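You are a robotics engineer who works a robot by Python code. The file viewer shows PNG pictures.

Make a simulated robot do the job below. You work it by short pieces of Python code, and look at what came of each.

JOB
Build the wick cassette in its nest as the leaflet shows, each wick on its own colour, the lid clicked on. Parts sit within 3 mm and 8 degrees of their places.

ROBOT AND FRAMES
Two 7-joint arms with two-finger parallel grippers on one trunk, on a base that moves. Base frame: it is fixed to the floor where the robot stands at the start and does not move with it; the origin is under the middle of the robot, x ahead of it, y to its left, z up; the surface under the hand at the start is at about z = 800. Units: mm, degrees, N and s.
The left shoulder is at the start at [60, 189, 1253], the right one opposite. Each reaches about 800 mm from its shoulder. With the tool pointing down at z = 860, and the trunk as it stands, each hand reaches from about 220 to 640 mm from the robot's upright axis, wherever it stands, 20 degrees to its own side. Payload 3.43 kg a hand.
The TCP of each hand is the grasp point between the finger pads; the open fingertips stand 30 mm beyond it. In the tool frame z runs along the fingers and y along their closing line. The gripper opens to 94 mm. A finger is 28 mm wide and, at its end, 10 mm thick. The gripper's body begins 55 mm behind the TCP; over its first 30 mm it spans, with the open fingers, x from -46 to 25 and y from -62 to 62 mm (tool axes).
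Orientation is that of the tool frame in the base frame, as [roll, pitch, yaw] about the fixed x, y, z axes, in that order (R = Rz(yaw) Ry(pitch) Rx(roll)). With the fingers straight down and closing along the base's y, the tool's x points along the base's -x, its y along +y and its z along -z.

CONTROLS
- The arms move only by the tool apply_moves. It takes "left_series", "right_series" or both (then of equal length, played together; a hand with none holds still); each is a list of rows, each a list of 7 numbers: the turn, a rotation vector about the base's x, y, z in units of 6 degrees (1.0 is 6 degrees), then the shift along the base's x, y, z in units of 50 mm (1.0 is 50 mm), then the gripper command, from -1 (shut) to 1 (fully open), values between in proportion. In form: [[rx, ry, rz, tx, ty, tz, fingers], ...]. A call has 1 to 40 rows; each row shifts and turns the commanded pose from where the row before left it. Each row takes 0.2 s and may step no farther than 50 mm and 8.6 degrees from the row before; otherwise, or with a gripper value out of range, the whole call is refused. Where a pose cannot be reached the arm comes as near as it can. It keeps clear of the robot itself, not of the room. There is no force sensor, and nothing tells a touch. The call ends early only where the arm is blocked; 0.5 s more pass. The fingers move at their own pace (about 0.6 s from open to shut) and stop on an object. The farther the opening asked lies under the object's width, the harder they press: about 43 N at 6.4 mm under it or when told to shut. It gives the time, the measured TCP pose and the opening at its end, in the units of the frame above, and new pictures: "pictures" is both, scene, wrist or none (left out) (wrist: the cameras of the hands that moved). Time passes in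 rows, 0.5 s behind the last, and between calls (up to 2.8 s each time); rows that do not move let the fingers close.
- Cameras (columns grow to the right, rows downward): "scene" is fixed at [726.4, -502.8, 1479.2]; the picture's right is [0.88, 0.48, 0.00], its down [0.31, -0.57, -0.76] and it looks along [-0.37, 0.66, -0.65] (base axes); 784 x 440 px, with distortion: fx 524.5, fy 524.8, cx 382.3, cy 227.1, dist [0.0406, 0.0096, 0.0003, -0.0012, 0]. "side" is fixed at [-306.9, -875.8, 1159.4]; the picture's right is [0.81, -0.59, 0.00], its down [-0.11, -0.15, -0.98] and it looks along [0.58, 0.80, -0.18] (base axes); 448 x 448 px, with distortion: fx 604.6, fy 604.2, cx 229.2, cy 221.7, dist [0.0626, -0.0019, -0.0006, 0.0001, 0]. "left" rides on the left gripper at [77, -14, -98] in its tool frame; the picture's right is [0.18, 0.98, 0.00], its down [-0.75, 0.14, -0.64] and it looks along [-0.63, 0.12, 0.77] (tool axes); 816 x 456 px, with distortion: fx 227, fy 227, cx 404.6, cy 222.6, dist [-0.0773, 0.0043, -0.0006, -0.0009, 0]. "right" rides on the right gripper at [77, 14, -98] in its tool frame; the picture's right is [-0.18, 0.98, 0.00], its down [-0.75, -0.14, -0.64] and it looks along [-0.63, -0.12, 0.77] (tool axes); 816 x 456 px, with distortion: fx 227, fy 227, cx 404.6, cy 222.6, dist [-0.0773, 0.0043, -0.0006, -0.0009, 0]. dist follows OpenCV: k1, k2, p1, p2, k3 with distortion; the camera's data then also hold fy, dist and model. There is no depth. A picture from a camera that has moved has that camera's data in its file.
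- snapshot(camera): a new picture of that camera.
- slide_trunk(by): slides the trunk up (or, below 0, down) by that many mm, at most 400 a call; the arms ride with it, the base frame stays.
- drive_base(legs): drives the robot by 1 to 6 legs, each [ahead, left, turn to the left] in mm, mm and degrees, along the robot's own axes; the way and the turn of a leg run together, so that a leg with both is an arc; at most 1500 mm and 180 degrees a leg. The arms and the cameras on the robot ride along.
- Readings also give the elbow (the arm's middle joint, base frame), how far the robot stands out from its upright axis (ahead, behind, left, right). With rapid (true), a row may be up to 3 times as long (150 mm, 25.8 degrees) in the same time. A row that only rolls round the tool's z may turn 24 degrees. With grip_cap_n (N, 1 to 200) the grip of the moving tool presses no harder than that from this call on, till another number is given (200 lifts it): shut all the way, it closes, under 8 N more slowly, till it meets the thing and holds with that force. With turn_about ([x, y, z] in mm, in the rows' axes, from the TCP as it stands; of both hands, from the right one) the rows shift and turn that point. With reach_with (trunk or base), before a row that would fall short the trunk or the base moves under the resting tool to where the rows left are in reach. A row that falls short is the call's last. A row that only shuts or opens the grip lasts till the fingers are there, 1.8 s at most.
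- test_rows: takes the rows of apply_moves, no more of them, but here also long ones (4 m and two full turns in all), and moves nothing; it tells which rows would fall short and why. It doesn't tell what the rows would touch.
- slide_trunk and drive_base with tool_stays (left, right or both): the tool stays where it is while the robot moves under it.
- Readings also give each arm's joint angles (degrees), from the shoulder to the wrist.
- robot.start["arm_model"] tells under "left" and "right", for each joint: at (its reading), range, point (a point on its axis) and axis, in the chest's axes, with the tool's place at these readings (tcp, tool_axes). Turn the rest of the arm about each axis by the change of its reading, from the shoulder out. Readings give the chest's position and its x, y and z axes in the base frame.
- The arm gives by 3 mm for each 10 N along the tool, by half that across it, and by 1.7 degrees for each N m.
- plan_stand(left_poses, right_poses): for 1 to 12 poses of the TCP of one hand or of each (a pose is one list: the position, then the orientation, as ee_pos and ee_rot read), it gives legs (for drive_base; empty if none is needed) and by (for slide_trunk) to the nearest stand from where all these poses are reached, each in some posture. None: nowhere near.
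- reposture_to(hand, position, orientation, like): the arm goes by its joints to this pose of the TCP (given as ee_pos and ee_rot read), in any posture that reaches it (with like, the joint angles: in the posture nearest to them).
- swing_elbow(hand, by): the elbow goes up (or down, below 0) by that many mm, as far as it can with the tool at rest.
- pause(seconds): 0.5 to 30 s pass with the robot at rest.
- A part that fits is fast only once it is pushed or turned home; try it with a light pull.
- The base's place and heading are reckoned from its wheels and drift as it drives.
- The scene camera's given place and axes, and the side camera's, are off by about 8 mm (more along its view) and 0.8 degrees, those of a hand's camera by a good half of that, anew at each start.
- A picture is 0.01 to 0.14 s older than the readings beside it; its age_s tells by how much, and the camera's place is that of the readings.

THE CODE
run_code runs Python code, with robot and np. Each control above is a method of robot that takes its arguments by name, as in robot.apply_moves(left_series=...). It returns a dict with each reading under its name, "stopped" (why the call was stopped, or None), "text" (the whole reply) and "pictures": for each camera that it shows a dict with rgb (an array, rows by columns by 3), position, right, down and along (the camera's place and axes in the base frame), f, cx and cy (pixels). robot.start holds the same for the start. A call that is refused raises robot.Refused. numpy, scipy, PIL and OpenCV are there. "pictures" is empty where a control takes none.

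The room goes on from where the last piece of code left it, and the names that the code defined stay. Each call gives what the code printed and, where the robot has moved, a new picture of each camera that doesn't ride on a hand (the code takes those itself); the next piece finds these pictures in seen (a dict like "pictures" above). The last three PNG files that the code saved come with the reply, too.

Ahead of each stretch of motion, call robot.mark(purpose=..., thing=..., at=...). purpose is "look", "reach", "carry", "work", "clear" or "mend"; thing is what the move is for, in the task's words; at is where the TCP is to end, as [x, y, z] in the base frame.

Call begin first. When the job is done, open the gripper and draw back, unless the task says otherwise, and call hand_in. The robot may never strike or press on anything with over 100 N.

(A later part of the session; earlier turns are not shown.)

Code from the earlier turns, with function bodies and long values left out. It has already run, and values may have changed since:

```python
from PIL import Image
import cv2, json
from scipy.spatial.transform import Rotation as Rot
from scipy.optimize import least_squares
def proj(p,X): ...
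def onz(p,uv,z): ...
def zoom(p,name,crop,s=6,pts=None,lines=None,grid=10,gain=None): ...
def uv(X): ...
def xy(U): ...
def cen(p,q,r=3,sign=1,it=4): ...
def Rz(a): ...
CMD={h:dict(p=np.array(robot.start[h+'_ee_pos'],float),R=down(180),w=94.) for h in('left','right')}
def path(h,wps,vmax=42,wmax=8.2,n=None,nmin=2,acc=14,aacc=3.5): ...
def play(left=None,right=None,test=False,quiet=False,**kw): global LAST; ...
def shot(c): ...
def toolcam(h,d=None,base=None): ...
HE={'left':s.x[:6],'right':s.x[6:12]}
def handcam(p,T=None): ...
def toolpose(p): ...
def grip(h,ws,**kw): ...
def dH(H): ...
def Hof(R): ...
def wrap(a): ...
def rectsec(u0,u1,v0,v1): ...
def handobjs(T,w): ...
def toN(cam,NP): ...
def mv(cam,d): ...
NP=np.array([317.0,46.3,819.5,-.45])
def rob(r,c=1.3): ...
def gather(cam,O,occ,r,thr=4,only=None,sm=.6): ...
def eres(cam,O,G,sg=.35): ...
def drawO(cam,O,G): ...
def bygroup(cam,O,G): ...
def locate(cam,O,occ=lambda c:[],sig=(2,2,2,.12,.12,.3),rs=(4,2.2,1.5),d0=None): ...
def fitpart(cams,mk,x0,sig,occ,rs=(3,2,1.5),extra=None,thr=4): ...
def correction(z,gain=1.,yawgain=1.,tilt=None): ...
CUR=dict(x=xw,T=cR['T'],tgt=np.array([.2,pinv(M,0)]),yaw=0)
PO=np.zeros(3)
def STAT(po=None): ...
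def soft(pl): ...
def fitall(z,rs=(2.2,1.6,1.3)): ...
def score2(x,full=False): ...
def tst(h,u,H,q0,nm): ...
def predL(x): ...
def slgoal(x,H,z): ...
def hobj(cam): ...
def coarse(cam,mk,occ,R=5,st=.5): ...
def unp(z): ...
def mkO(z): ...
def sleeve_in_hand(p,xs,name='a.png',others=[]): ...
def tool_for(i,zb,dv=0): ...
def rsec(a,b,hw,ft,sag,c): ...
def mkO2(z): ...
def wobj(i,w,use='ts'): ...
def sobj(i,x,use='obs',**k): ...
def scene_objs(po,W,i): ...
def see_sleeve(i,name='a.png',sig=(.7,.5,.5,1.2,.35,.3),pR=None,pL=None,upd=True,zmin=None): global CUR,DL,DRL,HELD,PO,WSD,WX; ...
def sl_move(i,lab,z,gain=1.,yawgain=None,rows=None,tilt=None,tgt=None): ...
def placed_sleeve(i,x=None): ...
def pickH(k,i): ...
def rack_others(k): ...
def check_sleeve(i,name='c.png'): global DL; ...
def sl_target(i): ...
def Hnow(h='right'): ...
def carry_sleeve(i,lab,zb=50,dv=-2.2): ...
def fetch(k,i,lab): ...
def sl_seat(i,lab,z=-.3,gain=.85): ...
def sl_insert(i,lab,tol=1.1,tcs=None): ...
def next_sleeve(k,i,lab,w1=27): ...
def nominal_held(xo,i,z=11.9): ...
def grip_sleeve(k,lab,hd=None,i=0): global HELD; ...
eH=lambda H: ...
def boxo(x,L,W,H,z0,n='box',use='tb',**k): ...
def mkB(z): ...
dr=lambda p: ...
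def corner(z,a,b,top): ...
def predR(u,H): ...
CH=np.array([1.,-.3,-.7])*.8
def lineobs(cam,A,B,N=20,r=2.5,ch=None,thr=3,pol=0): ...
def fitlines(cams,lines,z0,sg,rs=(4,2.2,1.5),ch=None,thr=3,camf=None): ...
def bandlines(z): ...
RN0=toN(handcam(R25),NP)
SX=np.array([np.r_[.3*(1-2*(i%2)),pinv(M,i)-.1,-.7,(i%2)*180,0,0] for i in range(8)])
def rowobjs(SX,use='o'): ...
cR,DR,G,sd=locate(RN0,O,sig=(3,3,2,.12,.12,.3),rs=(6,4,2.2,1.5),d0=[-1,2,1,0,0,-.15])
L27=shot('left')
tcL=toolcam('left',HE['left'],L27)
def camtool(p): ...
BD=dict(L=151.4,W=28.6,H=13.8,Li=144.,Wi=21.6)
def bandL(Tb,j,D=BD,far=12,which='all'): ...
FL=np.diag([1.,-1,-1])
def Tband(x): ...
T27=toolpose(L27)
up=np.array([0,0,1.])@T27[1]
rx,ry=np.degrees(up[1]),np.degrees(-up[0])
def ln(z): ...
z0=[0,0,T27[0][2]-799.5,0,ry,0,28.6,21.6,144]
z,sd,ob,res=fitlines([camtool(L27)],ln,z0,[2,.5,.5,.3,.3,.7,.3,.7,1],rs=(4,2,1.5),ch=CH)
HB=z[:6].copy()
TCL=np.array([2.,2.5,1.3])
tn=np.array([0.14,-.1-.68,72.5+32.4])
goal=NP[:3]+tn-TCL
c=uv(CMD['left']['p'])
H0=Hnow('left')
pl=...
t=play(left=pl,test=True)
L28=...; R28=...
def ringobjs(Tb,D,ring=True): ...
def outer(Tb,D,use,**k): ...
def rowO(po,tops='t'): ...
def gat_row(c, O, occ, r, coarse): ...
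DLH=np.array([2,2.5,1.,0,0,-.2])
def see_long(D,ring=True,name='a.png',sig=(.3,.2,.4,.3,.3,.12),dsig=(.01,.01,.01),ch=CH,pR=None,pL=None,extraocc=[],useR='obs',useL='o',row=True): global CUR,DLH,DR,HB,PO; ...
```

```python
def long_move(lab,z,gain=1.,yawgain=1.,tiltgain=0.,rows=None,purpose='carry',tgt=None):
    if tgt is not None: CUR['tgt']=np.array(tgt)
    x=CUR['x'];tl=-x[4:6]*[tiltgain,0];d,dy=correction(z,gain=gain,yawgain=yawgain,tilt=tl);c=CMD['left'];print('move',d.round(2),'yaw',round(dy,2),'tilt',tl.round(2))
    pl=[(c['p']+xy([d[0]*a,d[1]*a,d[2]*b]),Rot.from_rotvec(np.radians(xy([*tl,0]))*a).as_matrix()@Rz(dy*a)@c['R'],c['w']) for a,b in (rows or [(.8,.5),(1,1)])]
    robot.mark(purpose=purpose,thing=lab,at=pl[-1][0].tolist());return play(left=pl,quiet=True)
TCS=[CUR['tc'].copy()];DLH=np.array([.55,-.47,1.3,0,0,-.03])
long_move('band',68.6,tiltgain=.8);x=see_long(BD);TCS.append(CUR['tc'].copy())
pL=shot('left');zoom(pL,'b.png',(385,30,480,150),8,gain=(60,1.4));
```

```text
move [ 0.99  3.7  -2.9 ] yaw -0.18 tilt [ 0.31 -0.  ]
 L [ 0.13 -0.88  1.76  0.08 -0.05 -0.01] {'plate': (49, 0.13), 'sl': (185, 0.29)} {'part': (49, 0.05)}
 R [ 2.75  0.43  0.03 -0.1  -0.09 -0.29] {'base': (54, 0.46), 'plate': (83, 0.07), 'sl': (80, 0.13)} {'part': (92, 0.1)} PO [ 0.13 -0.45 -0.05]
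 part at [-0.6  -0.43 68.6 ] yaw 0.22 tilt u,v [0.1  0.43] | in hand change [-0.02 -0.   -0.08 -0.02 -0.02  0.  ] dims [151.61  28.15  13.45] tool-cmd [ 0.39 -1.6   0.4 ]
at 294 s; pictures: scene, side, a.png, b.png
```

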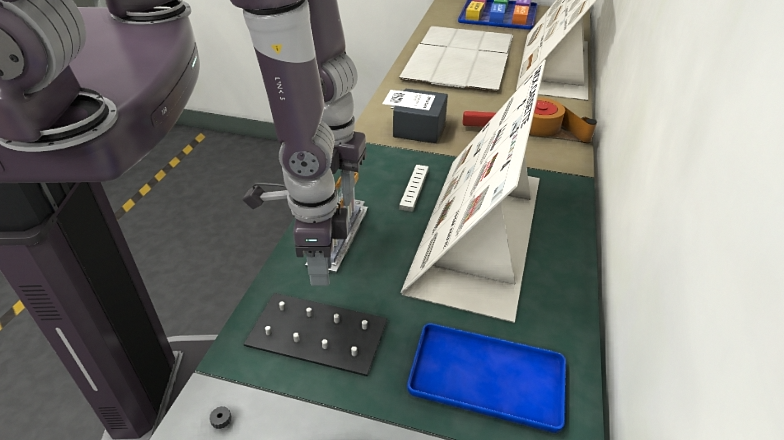

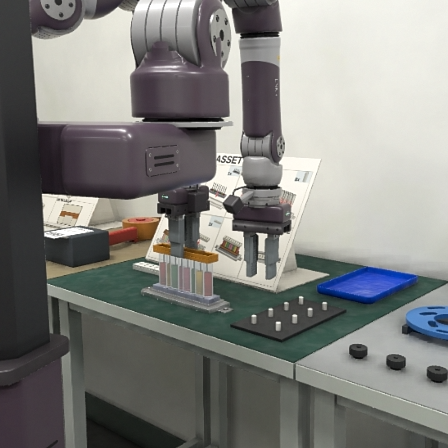

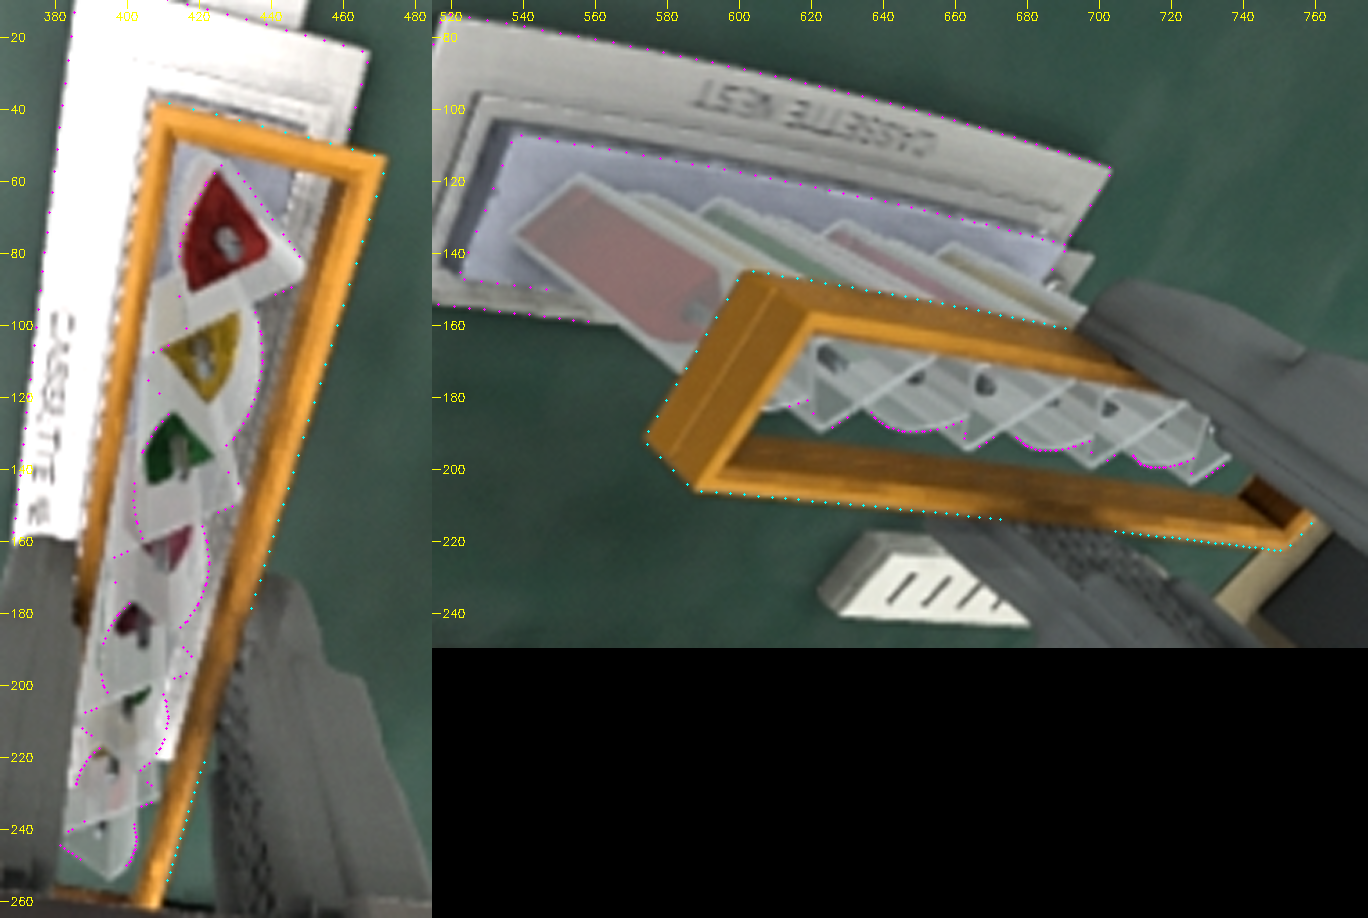

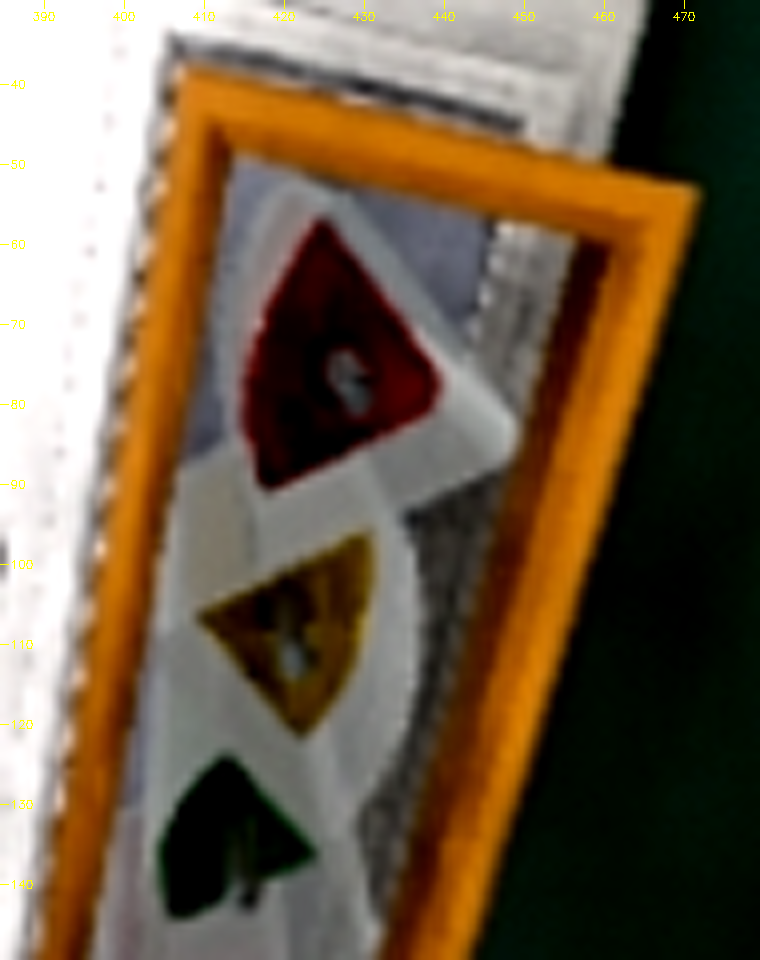

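```python
t=np.array([0,-.1])+(CUR['tc']-np.mean(TCS,0))[:2];print(t)
long_move('band',62.3,rows=[(1,.08),(1,.35),(1,.68),(1,1)],tgt=t);x=see_long(BD,sig=(.4,.2,.6,.3,.6,.12));TCS.append(CUR['tc'].copy())
```

```text
[-0.23 -0.31]
move [ 0.37  0.12 -6.3 ] yaw -0.22 tilt [-0. -0.]
 L [-0.29 -0.41  1.31  0.07  0.   -0.03] {'base': (13, 0.38), 'plate': (50, 0.14), 'sl': (161, 0.28)} {'part': (49, 0.06)}
 R [ 2.73  0.32  0.06 -0.11 -0.11 -0.27] {'base': (50, 0.56), 'plate': (83, 0.09), 'sl': (100, 0.1)} {'part': (92, 0.1)} PO [ 0.09 -0.49 -0.05]
 part at [ 0.25 -0.18 62.13] yaw -0.28 tilt u,v [ 0.29 -0.04] | in hand change [-0.    0.02  0.15  0.01  0.03  0.02] dims [151.61  28.15  13.45] tool-cmd [ 0.57 -1.56  0.38]
at 295 s; pictures: scene, side, a.png
```

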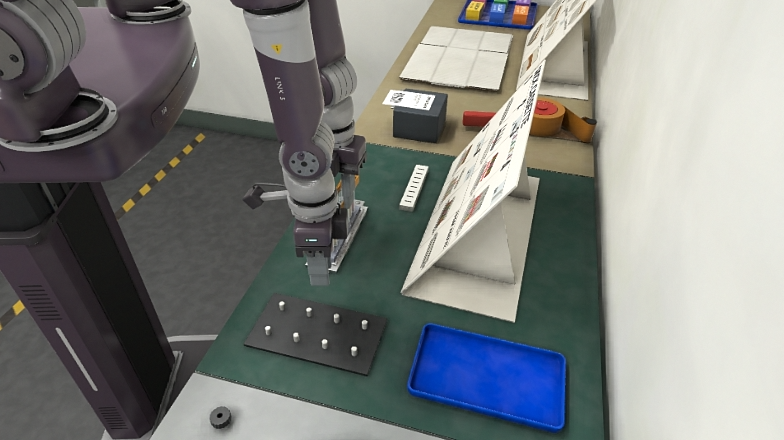

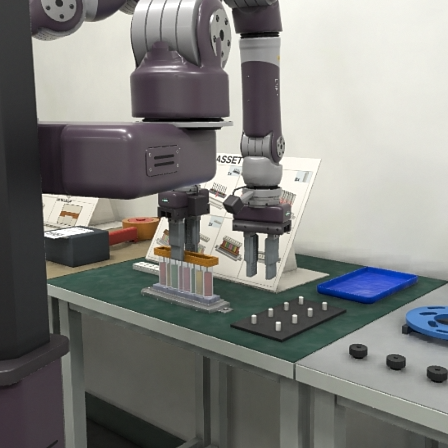

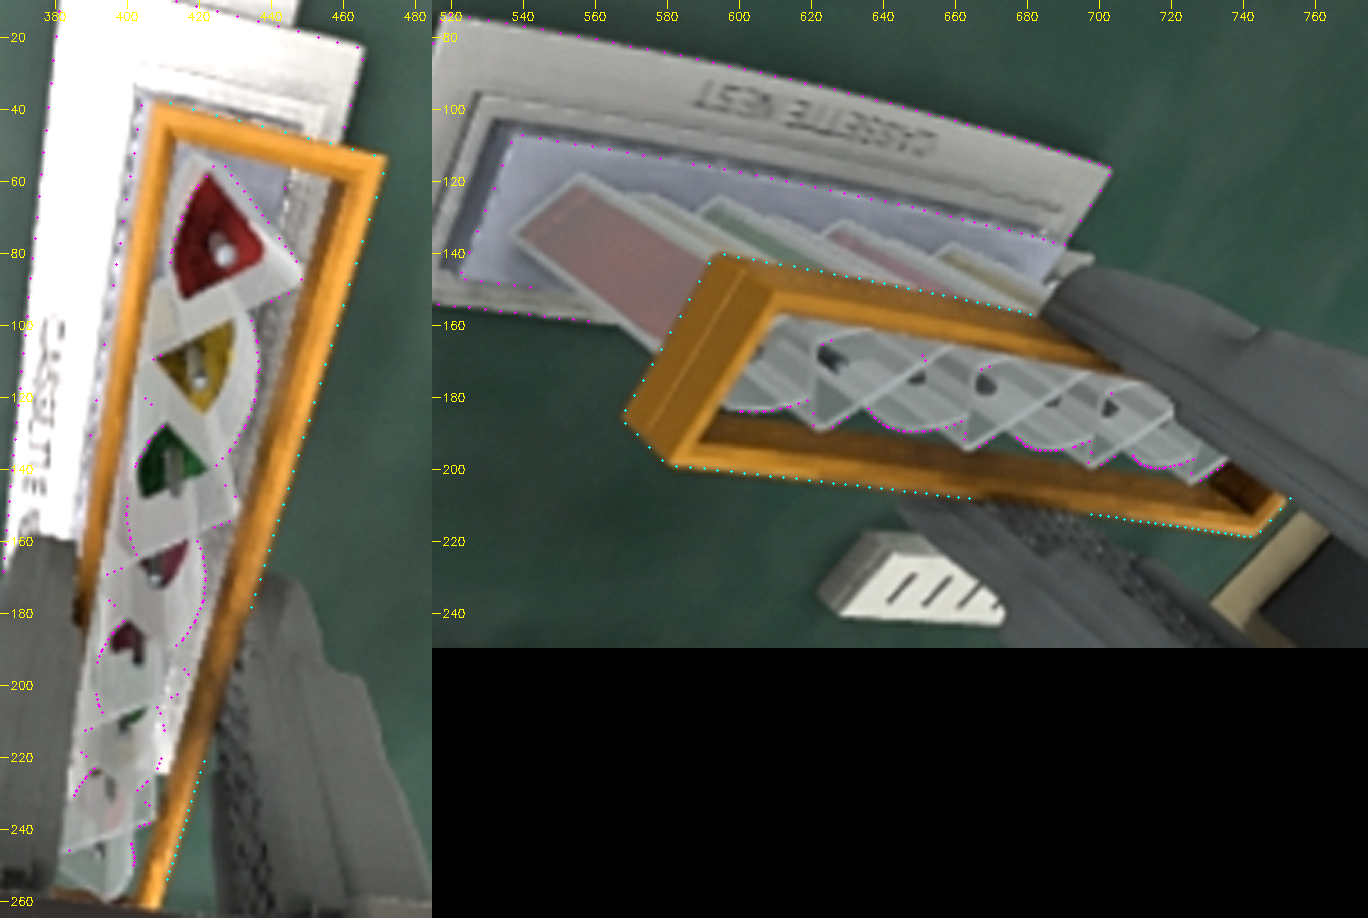

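```python
fr=np.cumsum([4,7,10,10,10,8,6,4,2,1]);fr=fr/fr[-1]
r=long_move('band',0.0,gain=.8,yawgain=.7,tiltgain=.6,rows=[(min(1,f*3),f) for f in fr]);print(r['stopped']);x=see_long(BD,sig=(.4,.2,1,.3,.6,.12),extraocc=rowobjs(SX,''),row=False)
zoom(shot('right'),'b.png',(490,65,760,215),5,grid=20);
```

```text
move [ -0.19   0.16 -62.13] yaw 0.2 tilt [-0.17  0.  ]
None
 L [-0.39 -1.1   1.43 -0.03  0.01  0.01] {'base': (11, 0.12), 'plate': (37, 0.07)} {'part': (19, 0.12)}
 R [ 2.69  0.18  0.26 -0.12 -0.11 -0.27] {'plate': (73, 0.11)} {'part': (52, 0.14)} PO [ 0.09 -0.48 -0.05]
 part at [ 0.17 -0.83  0.68] yaw -0.22 tilt u,v [-0.33 -0.02] | in hand change [ 0.02 -0.02  0.04 -0.09 -0.17 -0.02] dims [151.61  28.15  13.45] tool-cmd [ 0.77 -2.14  1.09]
at 297 s; pictures: scene, side, a.png, b.png
```

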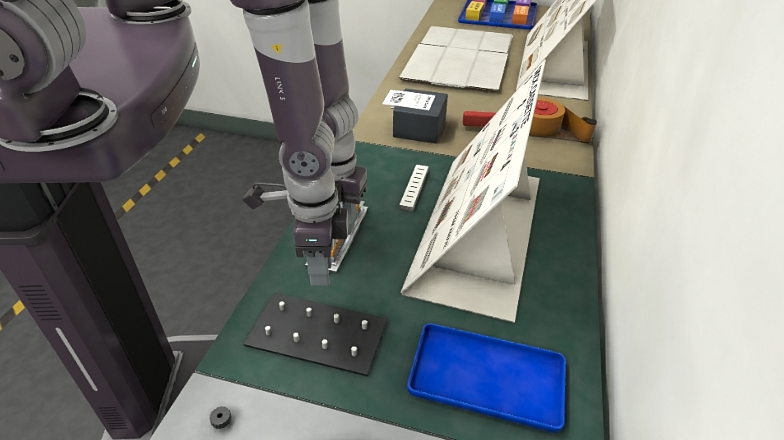

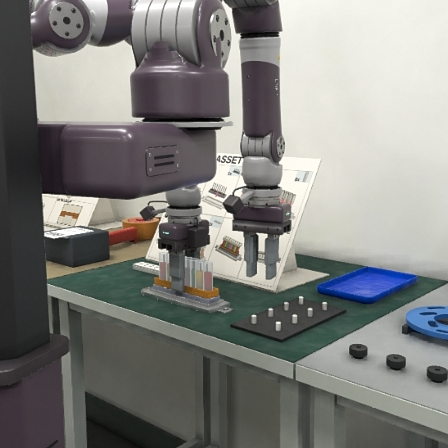

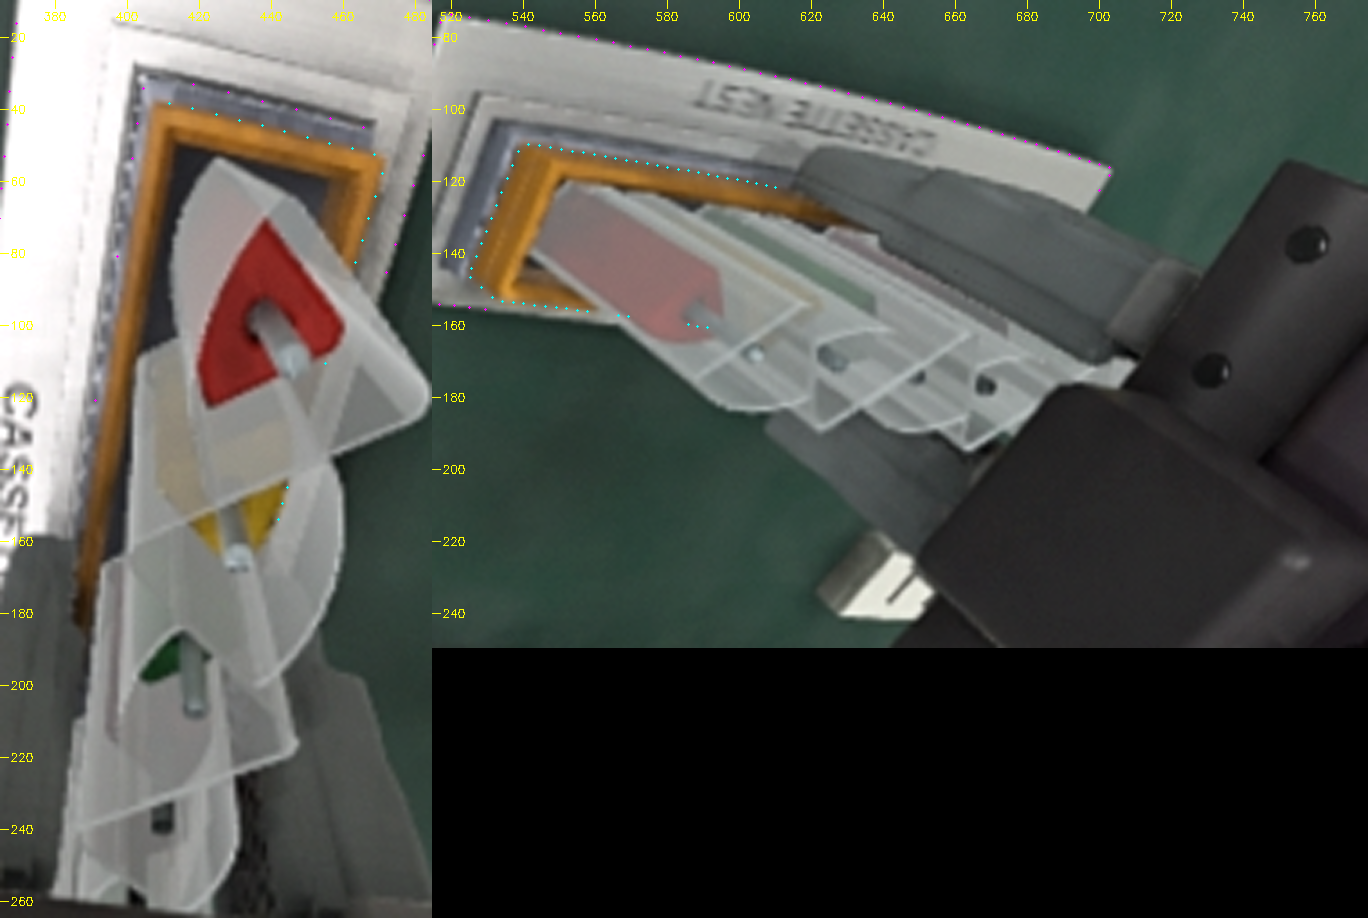

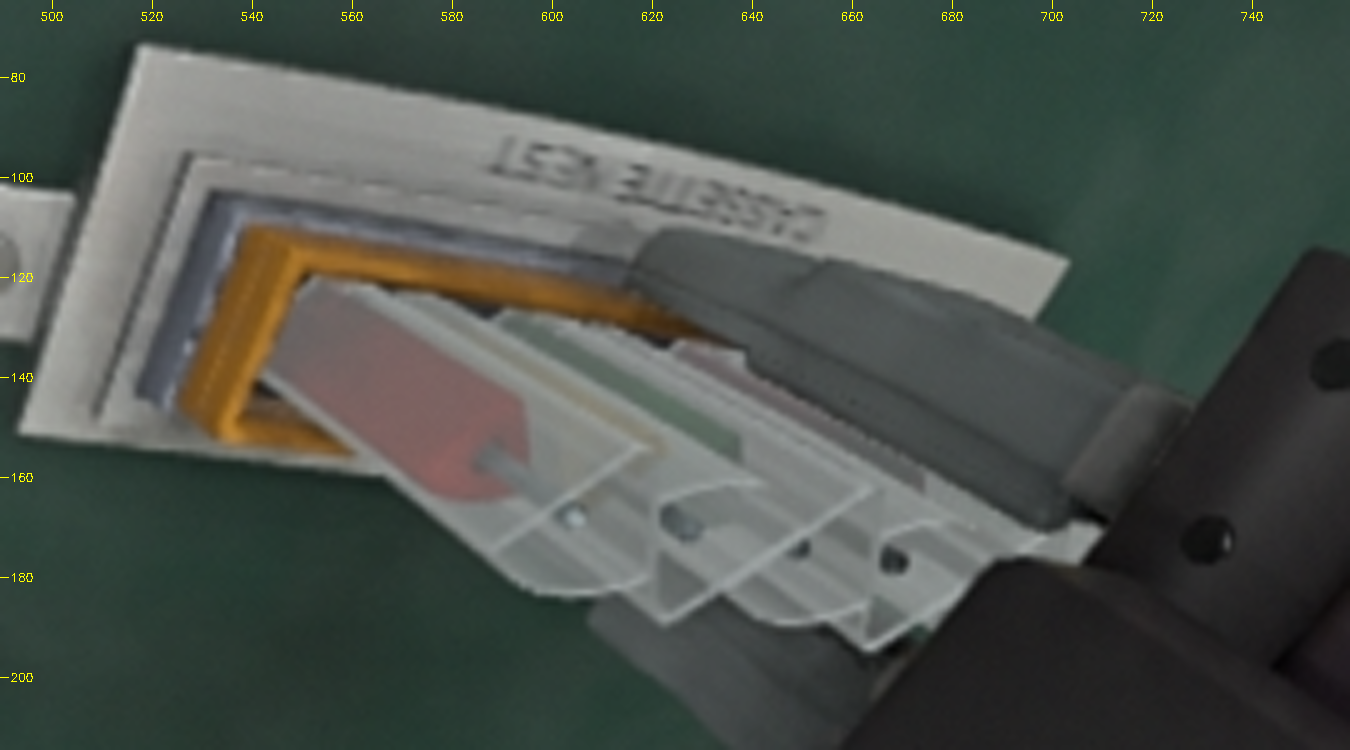

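```python
c=uv(CMD['left']['p']);a=[(CMD['left']['p'].copy(),CMD['left']['R'],42)];CMD['left']['w']=42
gL=np.array([417.5,237.5,857])
pl=soft(path('left',[(xy(c+[0,2,26]),None,42),(xy(c+[0,45,70]),dH(90),42),(xy(c+[30,115,76]),dH(90),42),(xy(gL+[-15,-16,28]),dH(90),42),(xy(gL),dH(90),42)],vmax=42,acc=10))
print(np.round([uv(p[0])-c for p in pl]).tolist())
t=play(left=a+pl,test=True)
if 'every row' in t:
    robot.mark(purpose='clear',thing='band on the base',at=CMD['left']['p'].tolist());play(left=a,quiet=True)
    robot.mark(purpose='reach',thing='lid',at=pl[-1][0].tolist());play(left=pl)
    pR=shot('right');pL=shot('left');R29,L29=pR,pL
    zoom(pR,'a.png',(490,65,770,225),4.8,grid=20);zoom(pL,'b.png',(320,0,520,280),4,grid=20)
```

```text
[[0.0, 0.0, 7.0], [0.0, 2.0, 24.0], [-1.0, 13.0, 47.0], [-1.0, 41.0, 69.0], [13.0, 80.0, 74.0], [31.0, 117.0, 76.0], [56.0, 146.0, 63.0], [78.0, 167.0, 42.0], [92.0, 181.0, 25.0], [99.0, 188.0, 11.0], [101.0, 190.0, 6.0], [101.0, 190.0, 5.0], [101.0, 190.0, 5.0]]
14 rows: every row is in reach
t 300.4 stopped None
  left uv [418.6 237.5 857.7] -cmd [ 1.1 -0.   0.7] rot-cmd [0.39 0.09 0.3 ] w 42.4 q [-6.8, 81.6, -7.2, 78.6, -0.6, 26.9, -99.8]
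  right uv [ 344.8 -121.8  899.4] -cmd [-0.2 -1.8 -0.6] rot-cmd [0.31 0.05 0.1 ] w 26.6 q [-0.1, 26.5, 60.4, 87.5, 3.1, 5.3, -0.8]
at 300 s; pictures: scene, side, a.png, b.png
```

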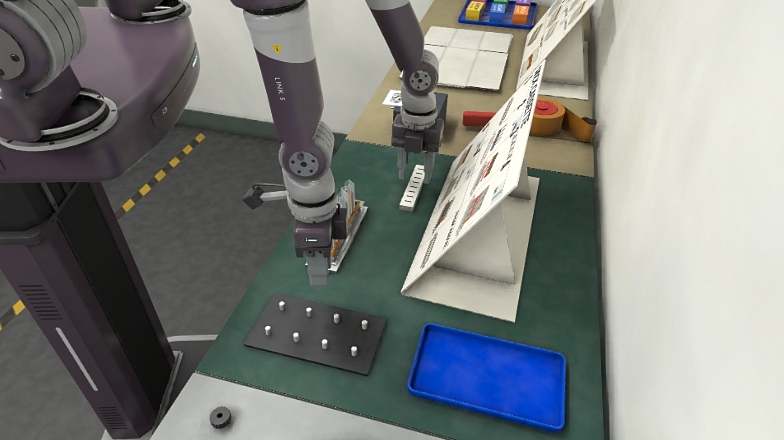

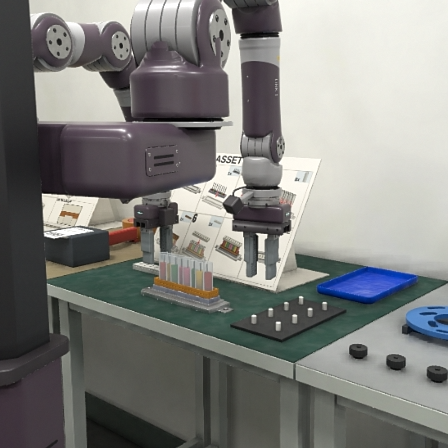

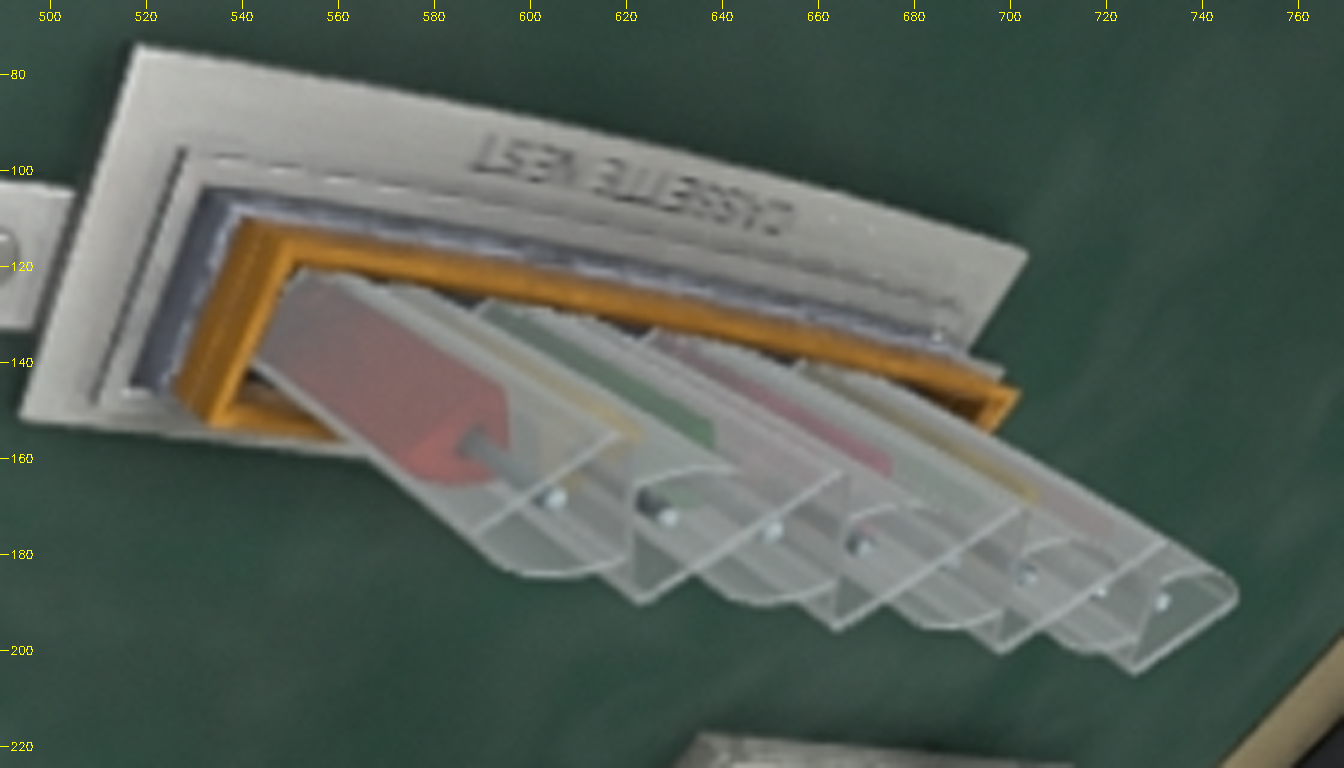

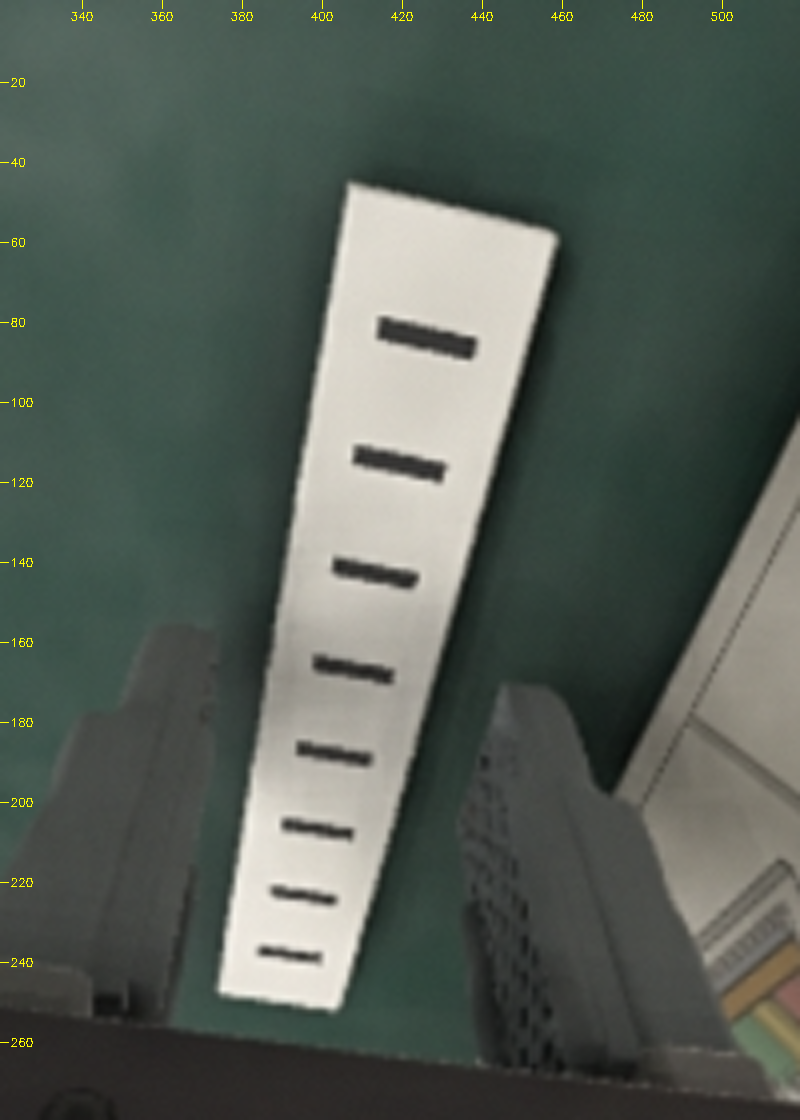

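```python
def check_part(D,x0,pR,ch,occ,use='ob',sig=(1,1,2,.5,.5,.3),name=None):
    global DR
    O=STAT()[:2];O[0]['w']=.2;pr=ringobjs((np.zeros(3),Rz(90)),BD)
    cR,DR,G,sd=locate(dict(RN0,rgb=pR['rgb']),O,occ=lambda c:rowobjs(SX,'')+pr+occ,sig=(.5,.5,.5,.05,.05,.08),rs=(2.2,1.5),d0=DR)
    mk=lambda x,k=0:outer((np.array(x[:3]),Rot.from_rotvec(np.radians([x[4],x[5],0])).as_matrix()@Rz(90+x[3])),D,use,ch=ch)
    x,sd,GS=fitpart([cR],mk,x0,sig,[occ],rs=(3,2,1.4));print('part',x.round(2),'sd',sd.round(2))
    if name: zoom(cR,name,(505,85,785,245),4.8,grid=20,pts=drawO(cR,[mk(x)],GS[0])[::2])
    return x,cR
xb,cR=check_part(BD,[0.1,-.7,.3,0,0,0],R29,CH,rowobjs(SX,''),name='a.png')
cam=handcam(L29);cs=[(406.5,44.8),(459.3,57.7),(404.5,252.2),(374,247.8)];P=np.array([uv(onz(cam,q,812)) for q in cs]);print(P)
def lidlines(z):
    u,v,yw,L,W,zt=z;P=lambda a,b:xy(np.r_[np.array([u,v])+Rz(yw)[:2,:2]@[a,b],zt])
    return [(0,P(-L/2+3,s*W/2),P(L/2-3,s*W/2),30) for s in(1,-1)]+[(0,P(s*L/2,-W/2+3),P(s*L/2,W/2-3),10) for s in(1,-1)]
zl,sd,ob,res=fitlines([cam],lidlines,[*P.mean(0)[:2],90,152,29,812],[2,2,1,3,2,.01],rs=(3,1.5));print(zl)
mk_=np.array([uv(onz(cam,cen(cam,q,7,-1),812)) for q in [(426,84),(419.3,115.5),(413.3,142.6),(408,166.7),(403,188),(398.7,206.5),(395.4,223.2),(392,238)]]);print(mk_.round(2));pit=-np.polyfit(np.arange(8),mk_[:,1],1)[0];print(pit,'top z',cam['position'][2]-(cam['position'][2]-812)*17.06/pit,mk_.mean(0))
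```

```text
part [ 0.41 -0.14  0.44 -0.31  0.1  -0.01] sd [0.11 0.45 0.52 0.08 0.22 0.29]
[[404.85 310.87 812.  ]
 [433.26 310.79 812.  ]
 [432.59 159.27 812.  ]
 [404.33 159.76 812.  ]]
[418.71 235.01  89.67 151.41  28.24 812.  ]
[[419.   294.82 812.  ]
 [419.   277.62 812.  ]
 [418.9  260.41 812.  ]
 [419.03 243.26 812.  ]
 [418.76 226.23 812.  ]
 [418.8  209.1  812.  ]
 [418.64 191.92 812.  ]
 [418.52 174.83 812.  ]]
17.135115784825103 top z 812.6283907063416 [418.83 234.78 812.  ]
at 300 s; pictures: a.png
```

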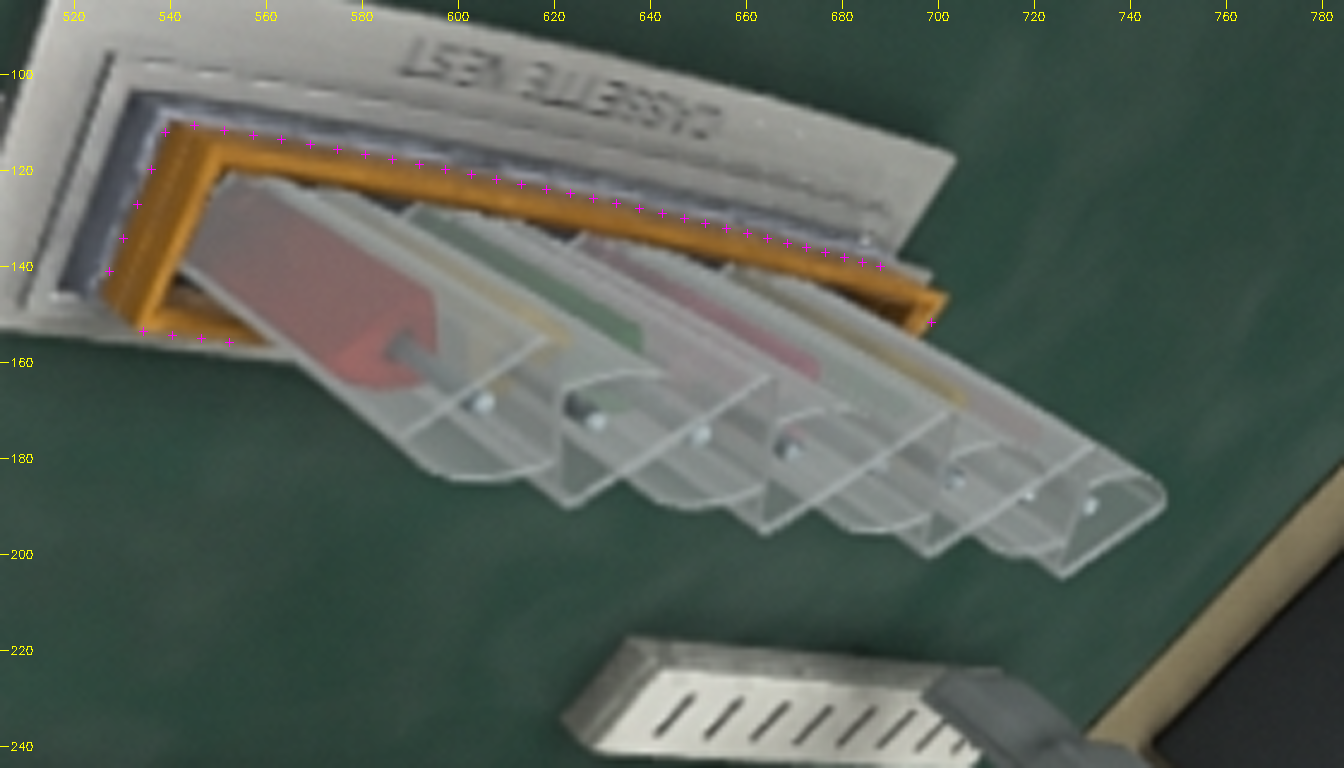

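```python
T=uv(cam['T'][0]);d=np.r_[zl[0],zl[1],831.0]-T;dy=wrap(zl[2]+.4-Hof(cam['T'][1]));c=CMD['left'];R=Rz(dy)@c['R'];print(d,dy)
pl=soft(path('left',[(c['p']+xy([d[0]*.8,d[1]*.8,d[2]*.35]),R,42),(c['p']+xy(d),R,42)],vmax=14,acc=7))
robot.mark(purpose='reach',thing='lid',at=pl[-1][0].tolist());play(left=pl);L30=shot('left')
r=grip('left',[0],grip_cap_n=38);L31=shot('left')
LD=dict(L=151.2,W=28.2,H=13.,Li=144,Wi=21.6);T31=toolpose(L31);up=np.array([0,0,1.])@T31[1];ry=np.degrees(-up[0])
def lidL(Tb,D):
    L,W,H=D['L'],D['W'],D['H'];P=lambda a,b,c:Tb[0]+Tb[1]@[a,b,c]
    return [(0,P(L/2-3,W/2,H),P(18,W/2,H),22),(0,P(L/2-3,-W/2,H),P(12,-W/2,H),22),(0,P(L/2,-W/2+3,H),P(L/2,W/2-3,H),12)]
ln=lambda z:lidL(Tband(z[:6]),dict(LD,W=z[6]))
z,sd,ob,res=fitlines([camtool(L31)],ln,[0,0,T31[0][2]-799.5,0,ry,0,28.2],[2,.5,.5,.3,.3,.7,.2],rs=(4,2,1.5));print(z,sd,[(len(r),round(float(np.median(r)),2),round(float(np.std(r)),2)) for r in res])
HB=z[:6].copy();LD['W']=z[6]
zoom(L31,'a.png',(350,20,500,275),4,lines=[proj(tcL,np.linspace(A,B,8)) for j,A,B,N in ln(z)],grid=20);
```

```text
[  0.22  -2.14 -26.28] -0.19287179229337426
t 301.6 stopped None
  left uv [419.3 235.1 830.3] -cmd [ 1.6 -0.2 -0.4] rot-cmd [0.39 0.09 0.49] w 42.4 q [-7.0, 85.9, -6.9, 74.4, -0.6, 26.4, -99.5]
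  right uv [ 344.9 -121.7  899.4] -cmd [-0.1 -1.7 -0.6] rot-cmd [0.31 0.05 0.1 ] w 26.6 q [-0.1, 26.5, 60.4, 87.5, 3.1, 5.3, -0.8]
t 302.6 stopped None
  left uv [419.3 235.4 830.4] -cmd [ 1.5  0.  -0.3] rot-cmd [0.37 0.19 0.49] w 27.2 q [-7.0, 85.9, -6.9, 74.3, -0.7, 26.6, -99.5]
  right uv [ 344.8 -121.7  899.4] -cmd [-0.2 -1.7 -0.6] rot-cmd [0.31 0.05 0.1 ] w 26.6 q [-0.1, 26.5, 60.4, 87.5, 3.1, 5.3, -0.8]
[-0.02 -0.33 30.63  0.01 -0.39  0.54 27.94] [0.08 0.14 0.44 0.3  0.28 0.14 0.12] [(22, 0.04, 0.18), (22, -0.05, 0.25), (12, -0.0, 0.15)]
at 303 s; pictures: scene, side, a.png
```

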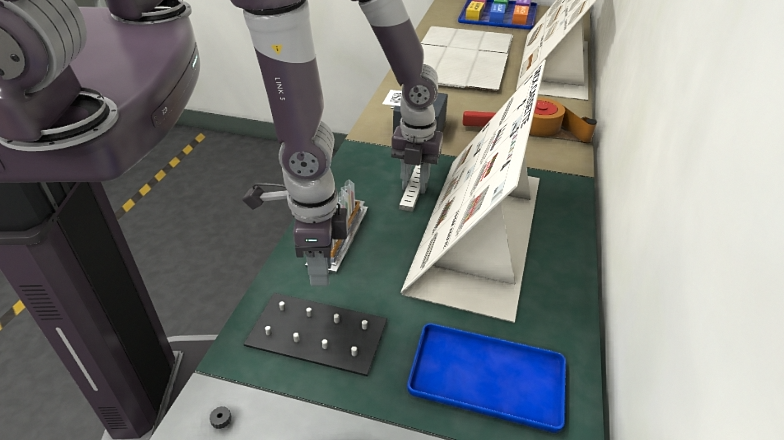

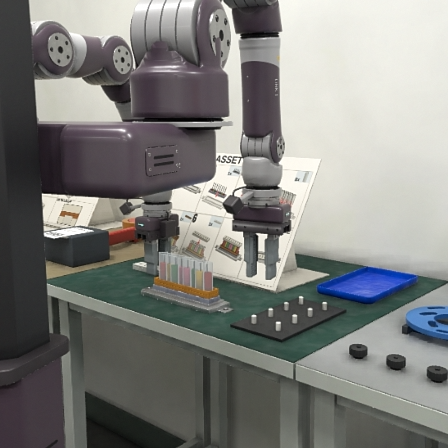

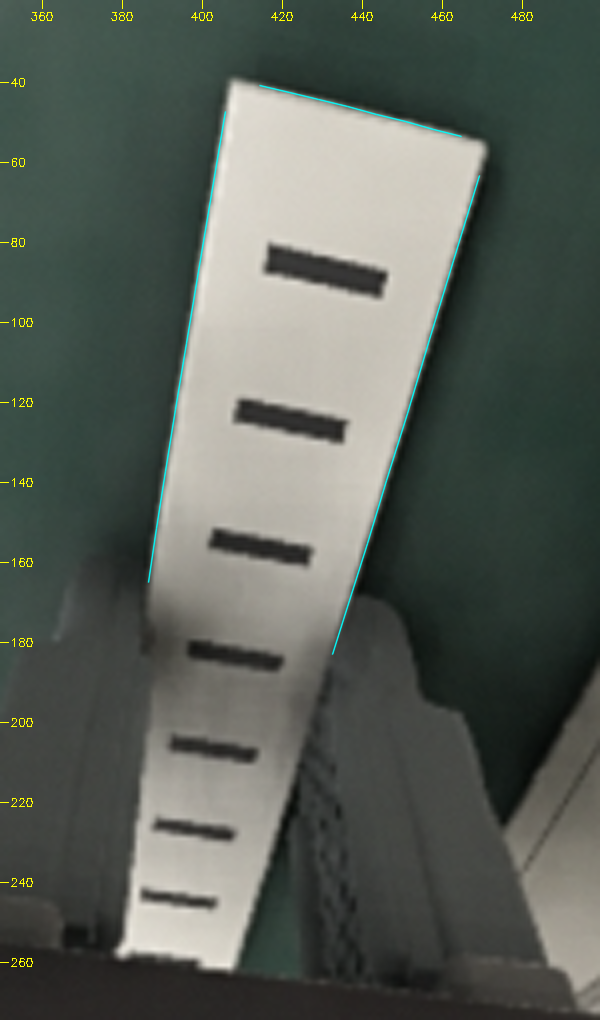

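```python
TCL=np.array([.6,-1.6,.5]);tn=np.array([.15,-.1+.02,69.5+HB[2]]);goal=NP[:3]+tn-TCL;c=uv(CMD['left']['p'])
RL=Rot.from_rotvec(np.radians(xy([.2,0,0]))).as_matrix()@dH(89.85)
pl=soft(path('left',[(xy(c+[0,0,25]),None,0),(xy([403,218,898]),None,0),(xy([365,160,932]),RL,0),(xy([326,80,935]),RL,0),(xy(goal+[1,5,6]),RL,0),(xy(goal),RL,0)],vmax=40,acc=9))
print(np.round([uv(p[0])-goal for p in pl]).tolist());t=play(left=pl,test=True)
if 'every row' in t:
    robot.mark(purpose='carry',thing='lid',at=pl[-1][0].tolist());play(left=pl)
    pR=shot('right');pL=shot('left');R32,L32=pR,pL;BOCC=ringobjs((np.array([.3,-.2,0]),Rz(90)),BD)
    x=see_long(LD,ring=False,ch=None,pR=pR,pL=pL,dsig=(.6,.2,.6),sig=(.4,.25,.5,.3,.3,.12),extraocc=BOCC)
    zoom(pR,'b.png',(520,90,790,250),5,grid=20)
```

```text
[[101.0, 188.0, -83.0], [101.0, 188.0, -69.0], [99.0, 185.0, -49.0], [88.0, 173.0, -24.0], [72.0, 150.0, -3.0], [55.0, 123.0, 11.0], [37.0, 92.0, 14.0], [21.0, 61.0, 15.0], [10.0, 34.0, 16.0], [4.0, 14.0, 11.0], [1.0, 3.0, 4.0], [0.0, 0.0, 1.0], [0.0, 0.0, 0.0], [0.0, 0.0, 0.0]]
14 rows: every row is in reach
t 305.5 stopped None
  left uv [317.3  47.4 919.2] -cmd [ 0.7 -0.4  0.1] rot-cmd [0.17 0.14 0.45] w 27.1 q [-33.1, 58.9, 2.5, 107.2, -1.3, 11.6, -72.7]
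  right uv [ 344.6 -122.5  900. ] -cmd [-0.4 -2.5  0. ] rot-cmd [0.31 0.05 0.1 ] w 26.6 q [-0.1, 26.6, 60.3, 87.4, 3.0, 5.4, -0.7]
 L [ 0.37 -0.25  0.43  0.02 -0.01 -0.08] {'base': (1, 0.14), 'plate': (53, 0.19)} {'part': (48, 0.07)}
 R [ 2.61 -0.18 -0.35 -0.15 -0.11 -0.29] {'base': (7, 0.62), 'plate': (76, 0.09)} {'part': (86, 0.17)} PO [ 0.07 -0.45 -0.04]
 part at [ 0.77 -0.   68.87] yaw 0.08 tilt u,v [-0.15  0.21] | in hand change [-0.13 -0.    0.34  0.07 -0.1   0.03] dims [151.33  28.09  12.61] tool-cmd [ 1.63 -1.55  0.21]
at 306 s; pictures: scene, side, a.png, b.png
```

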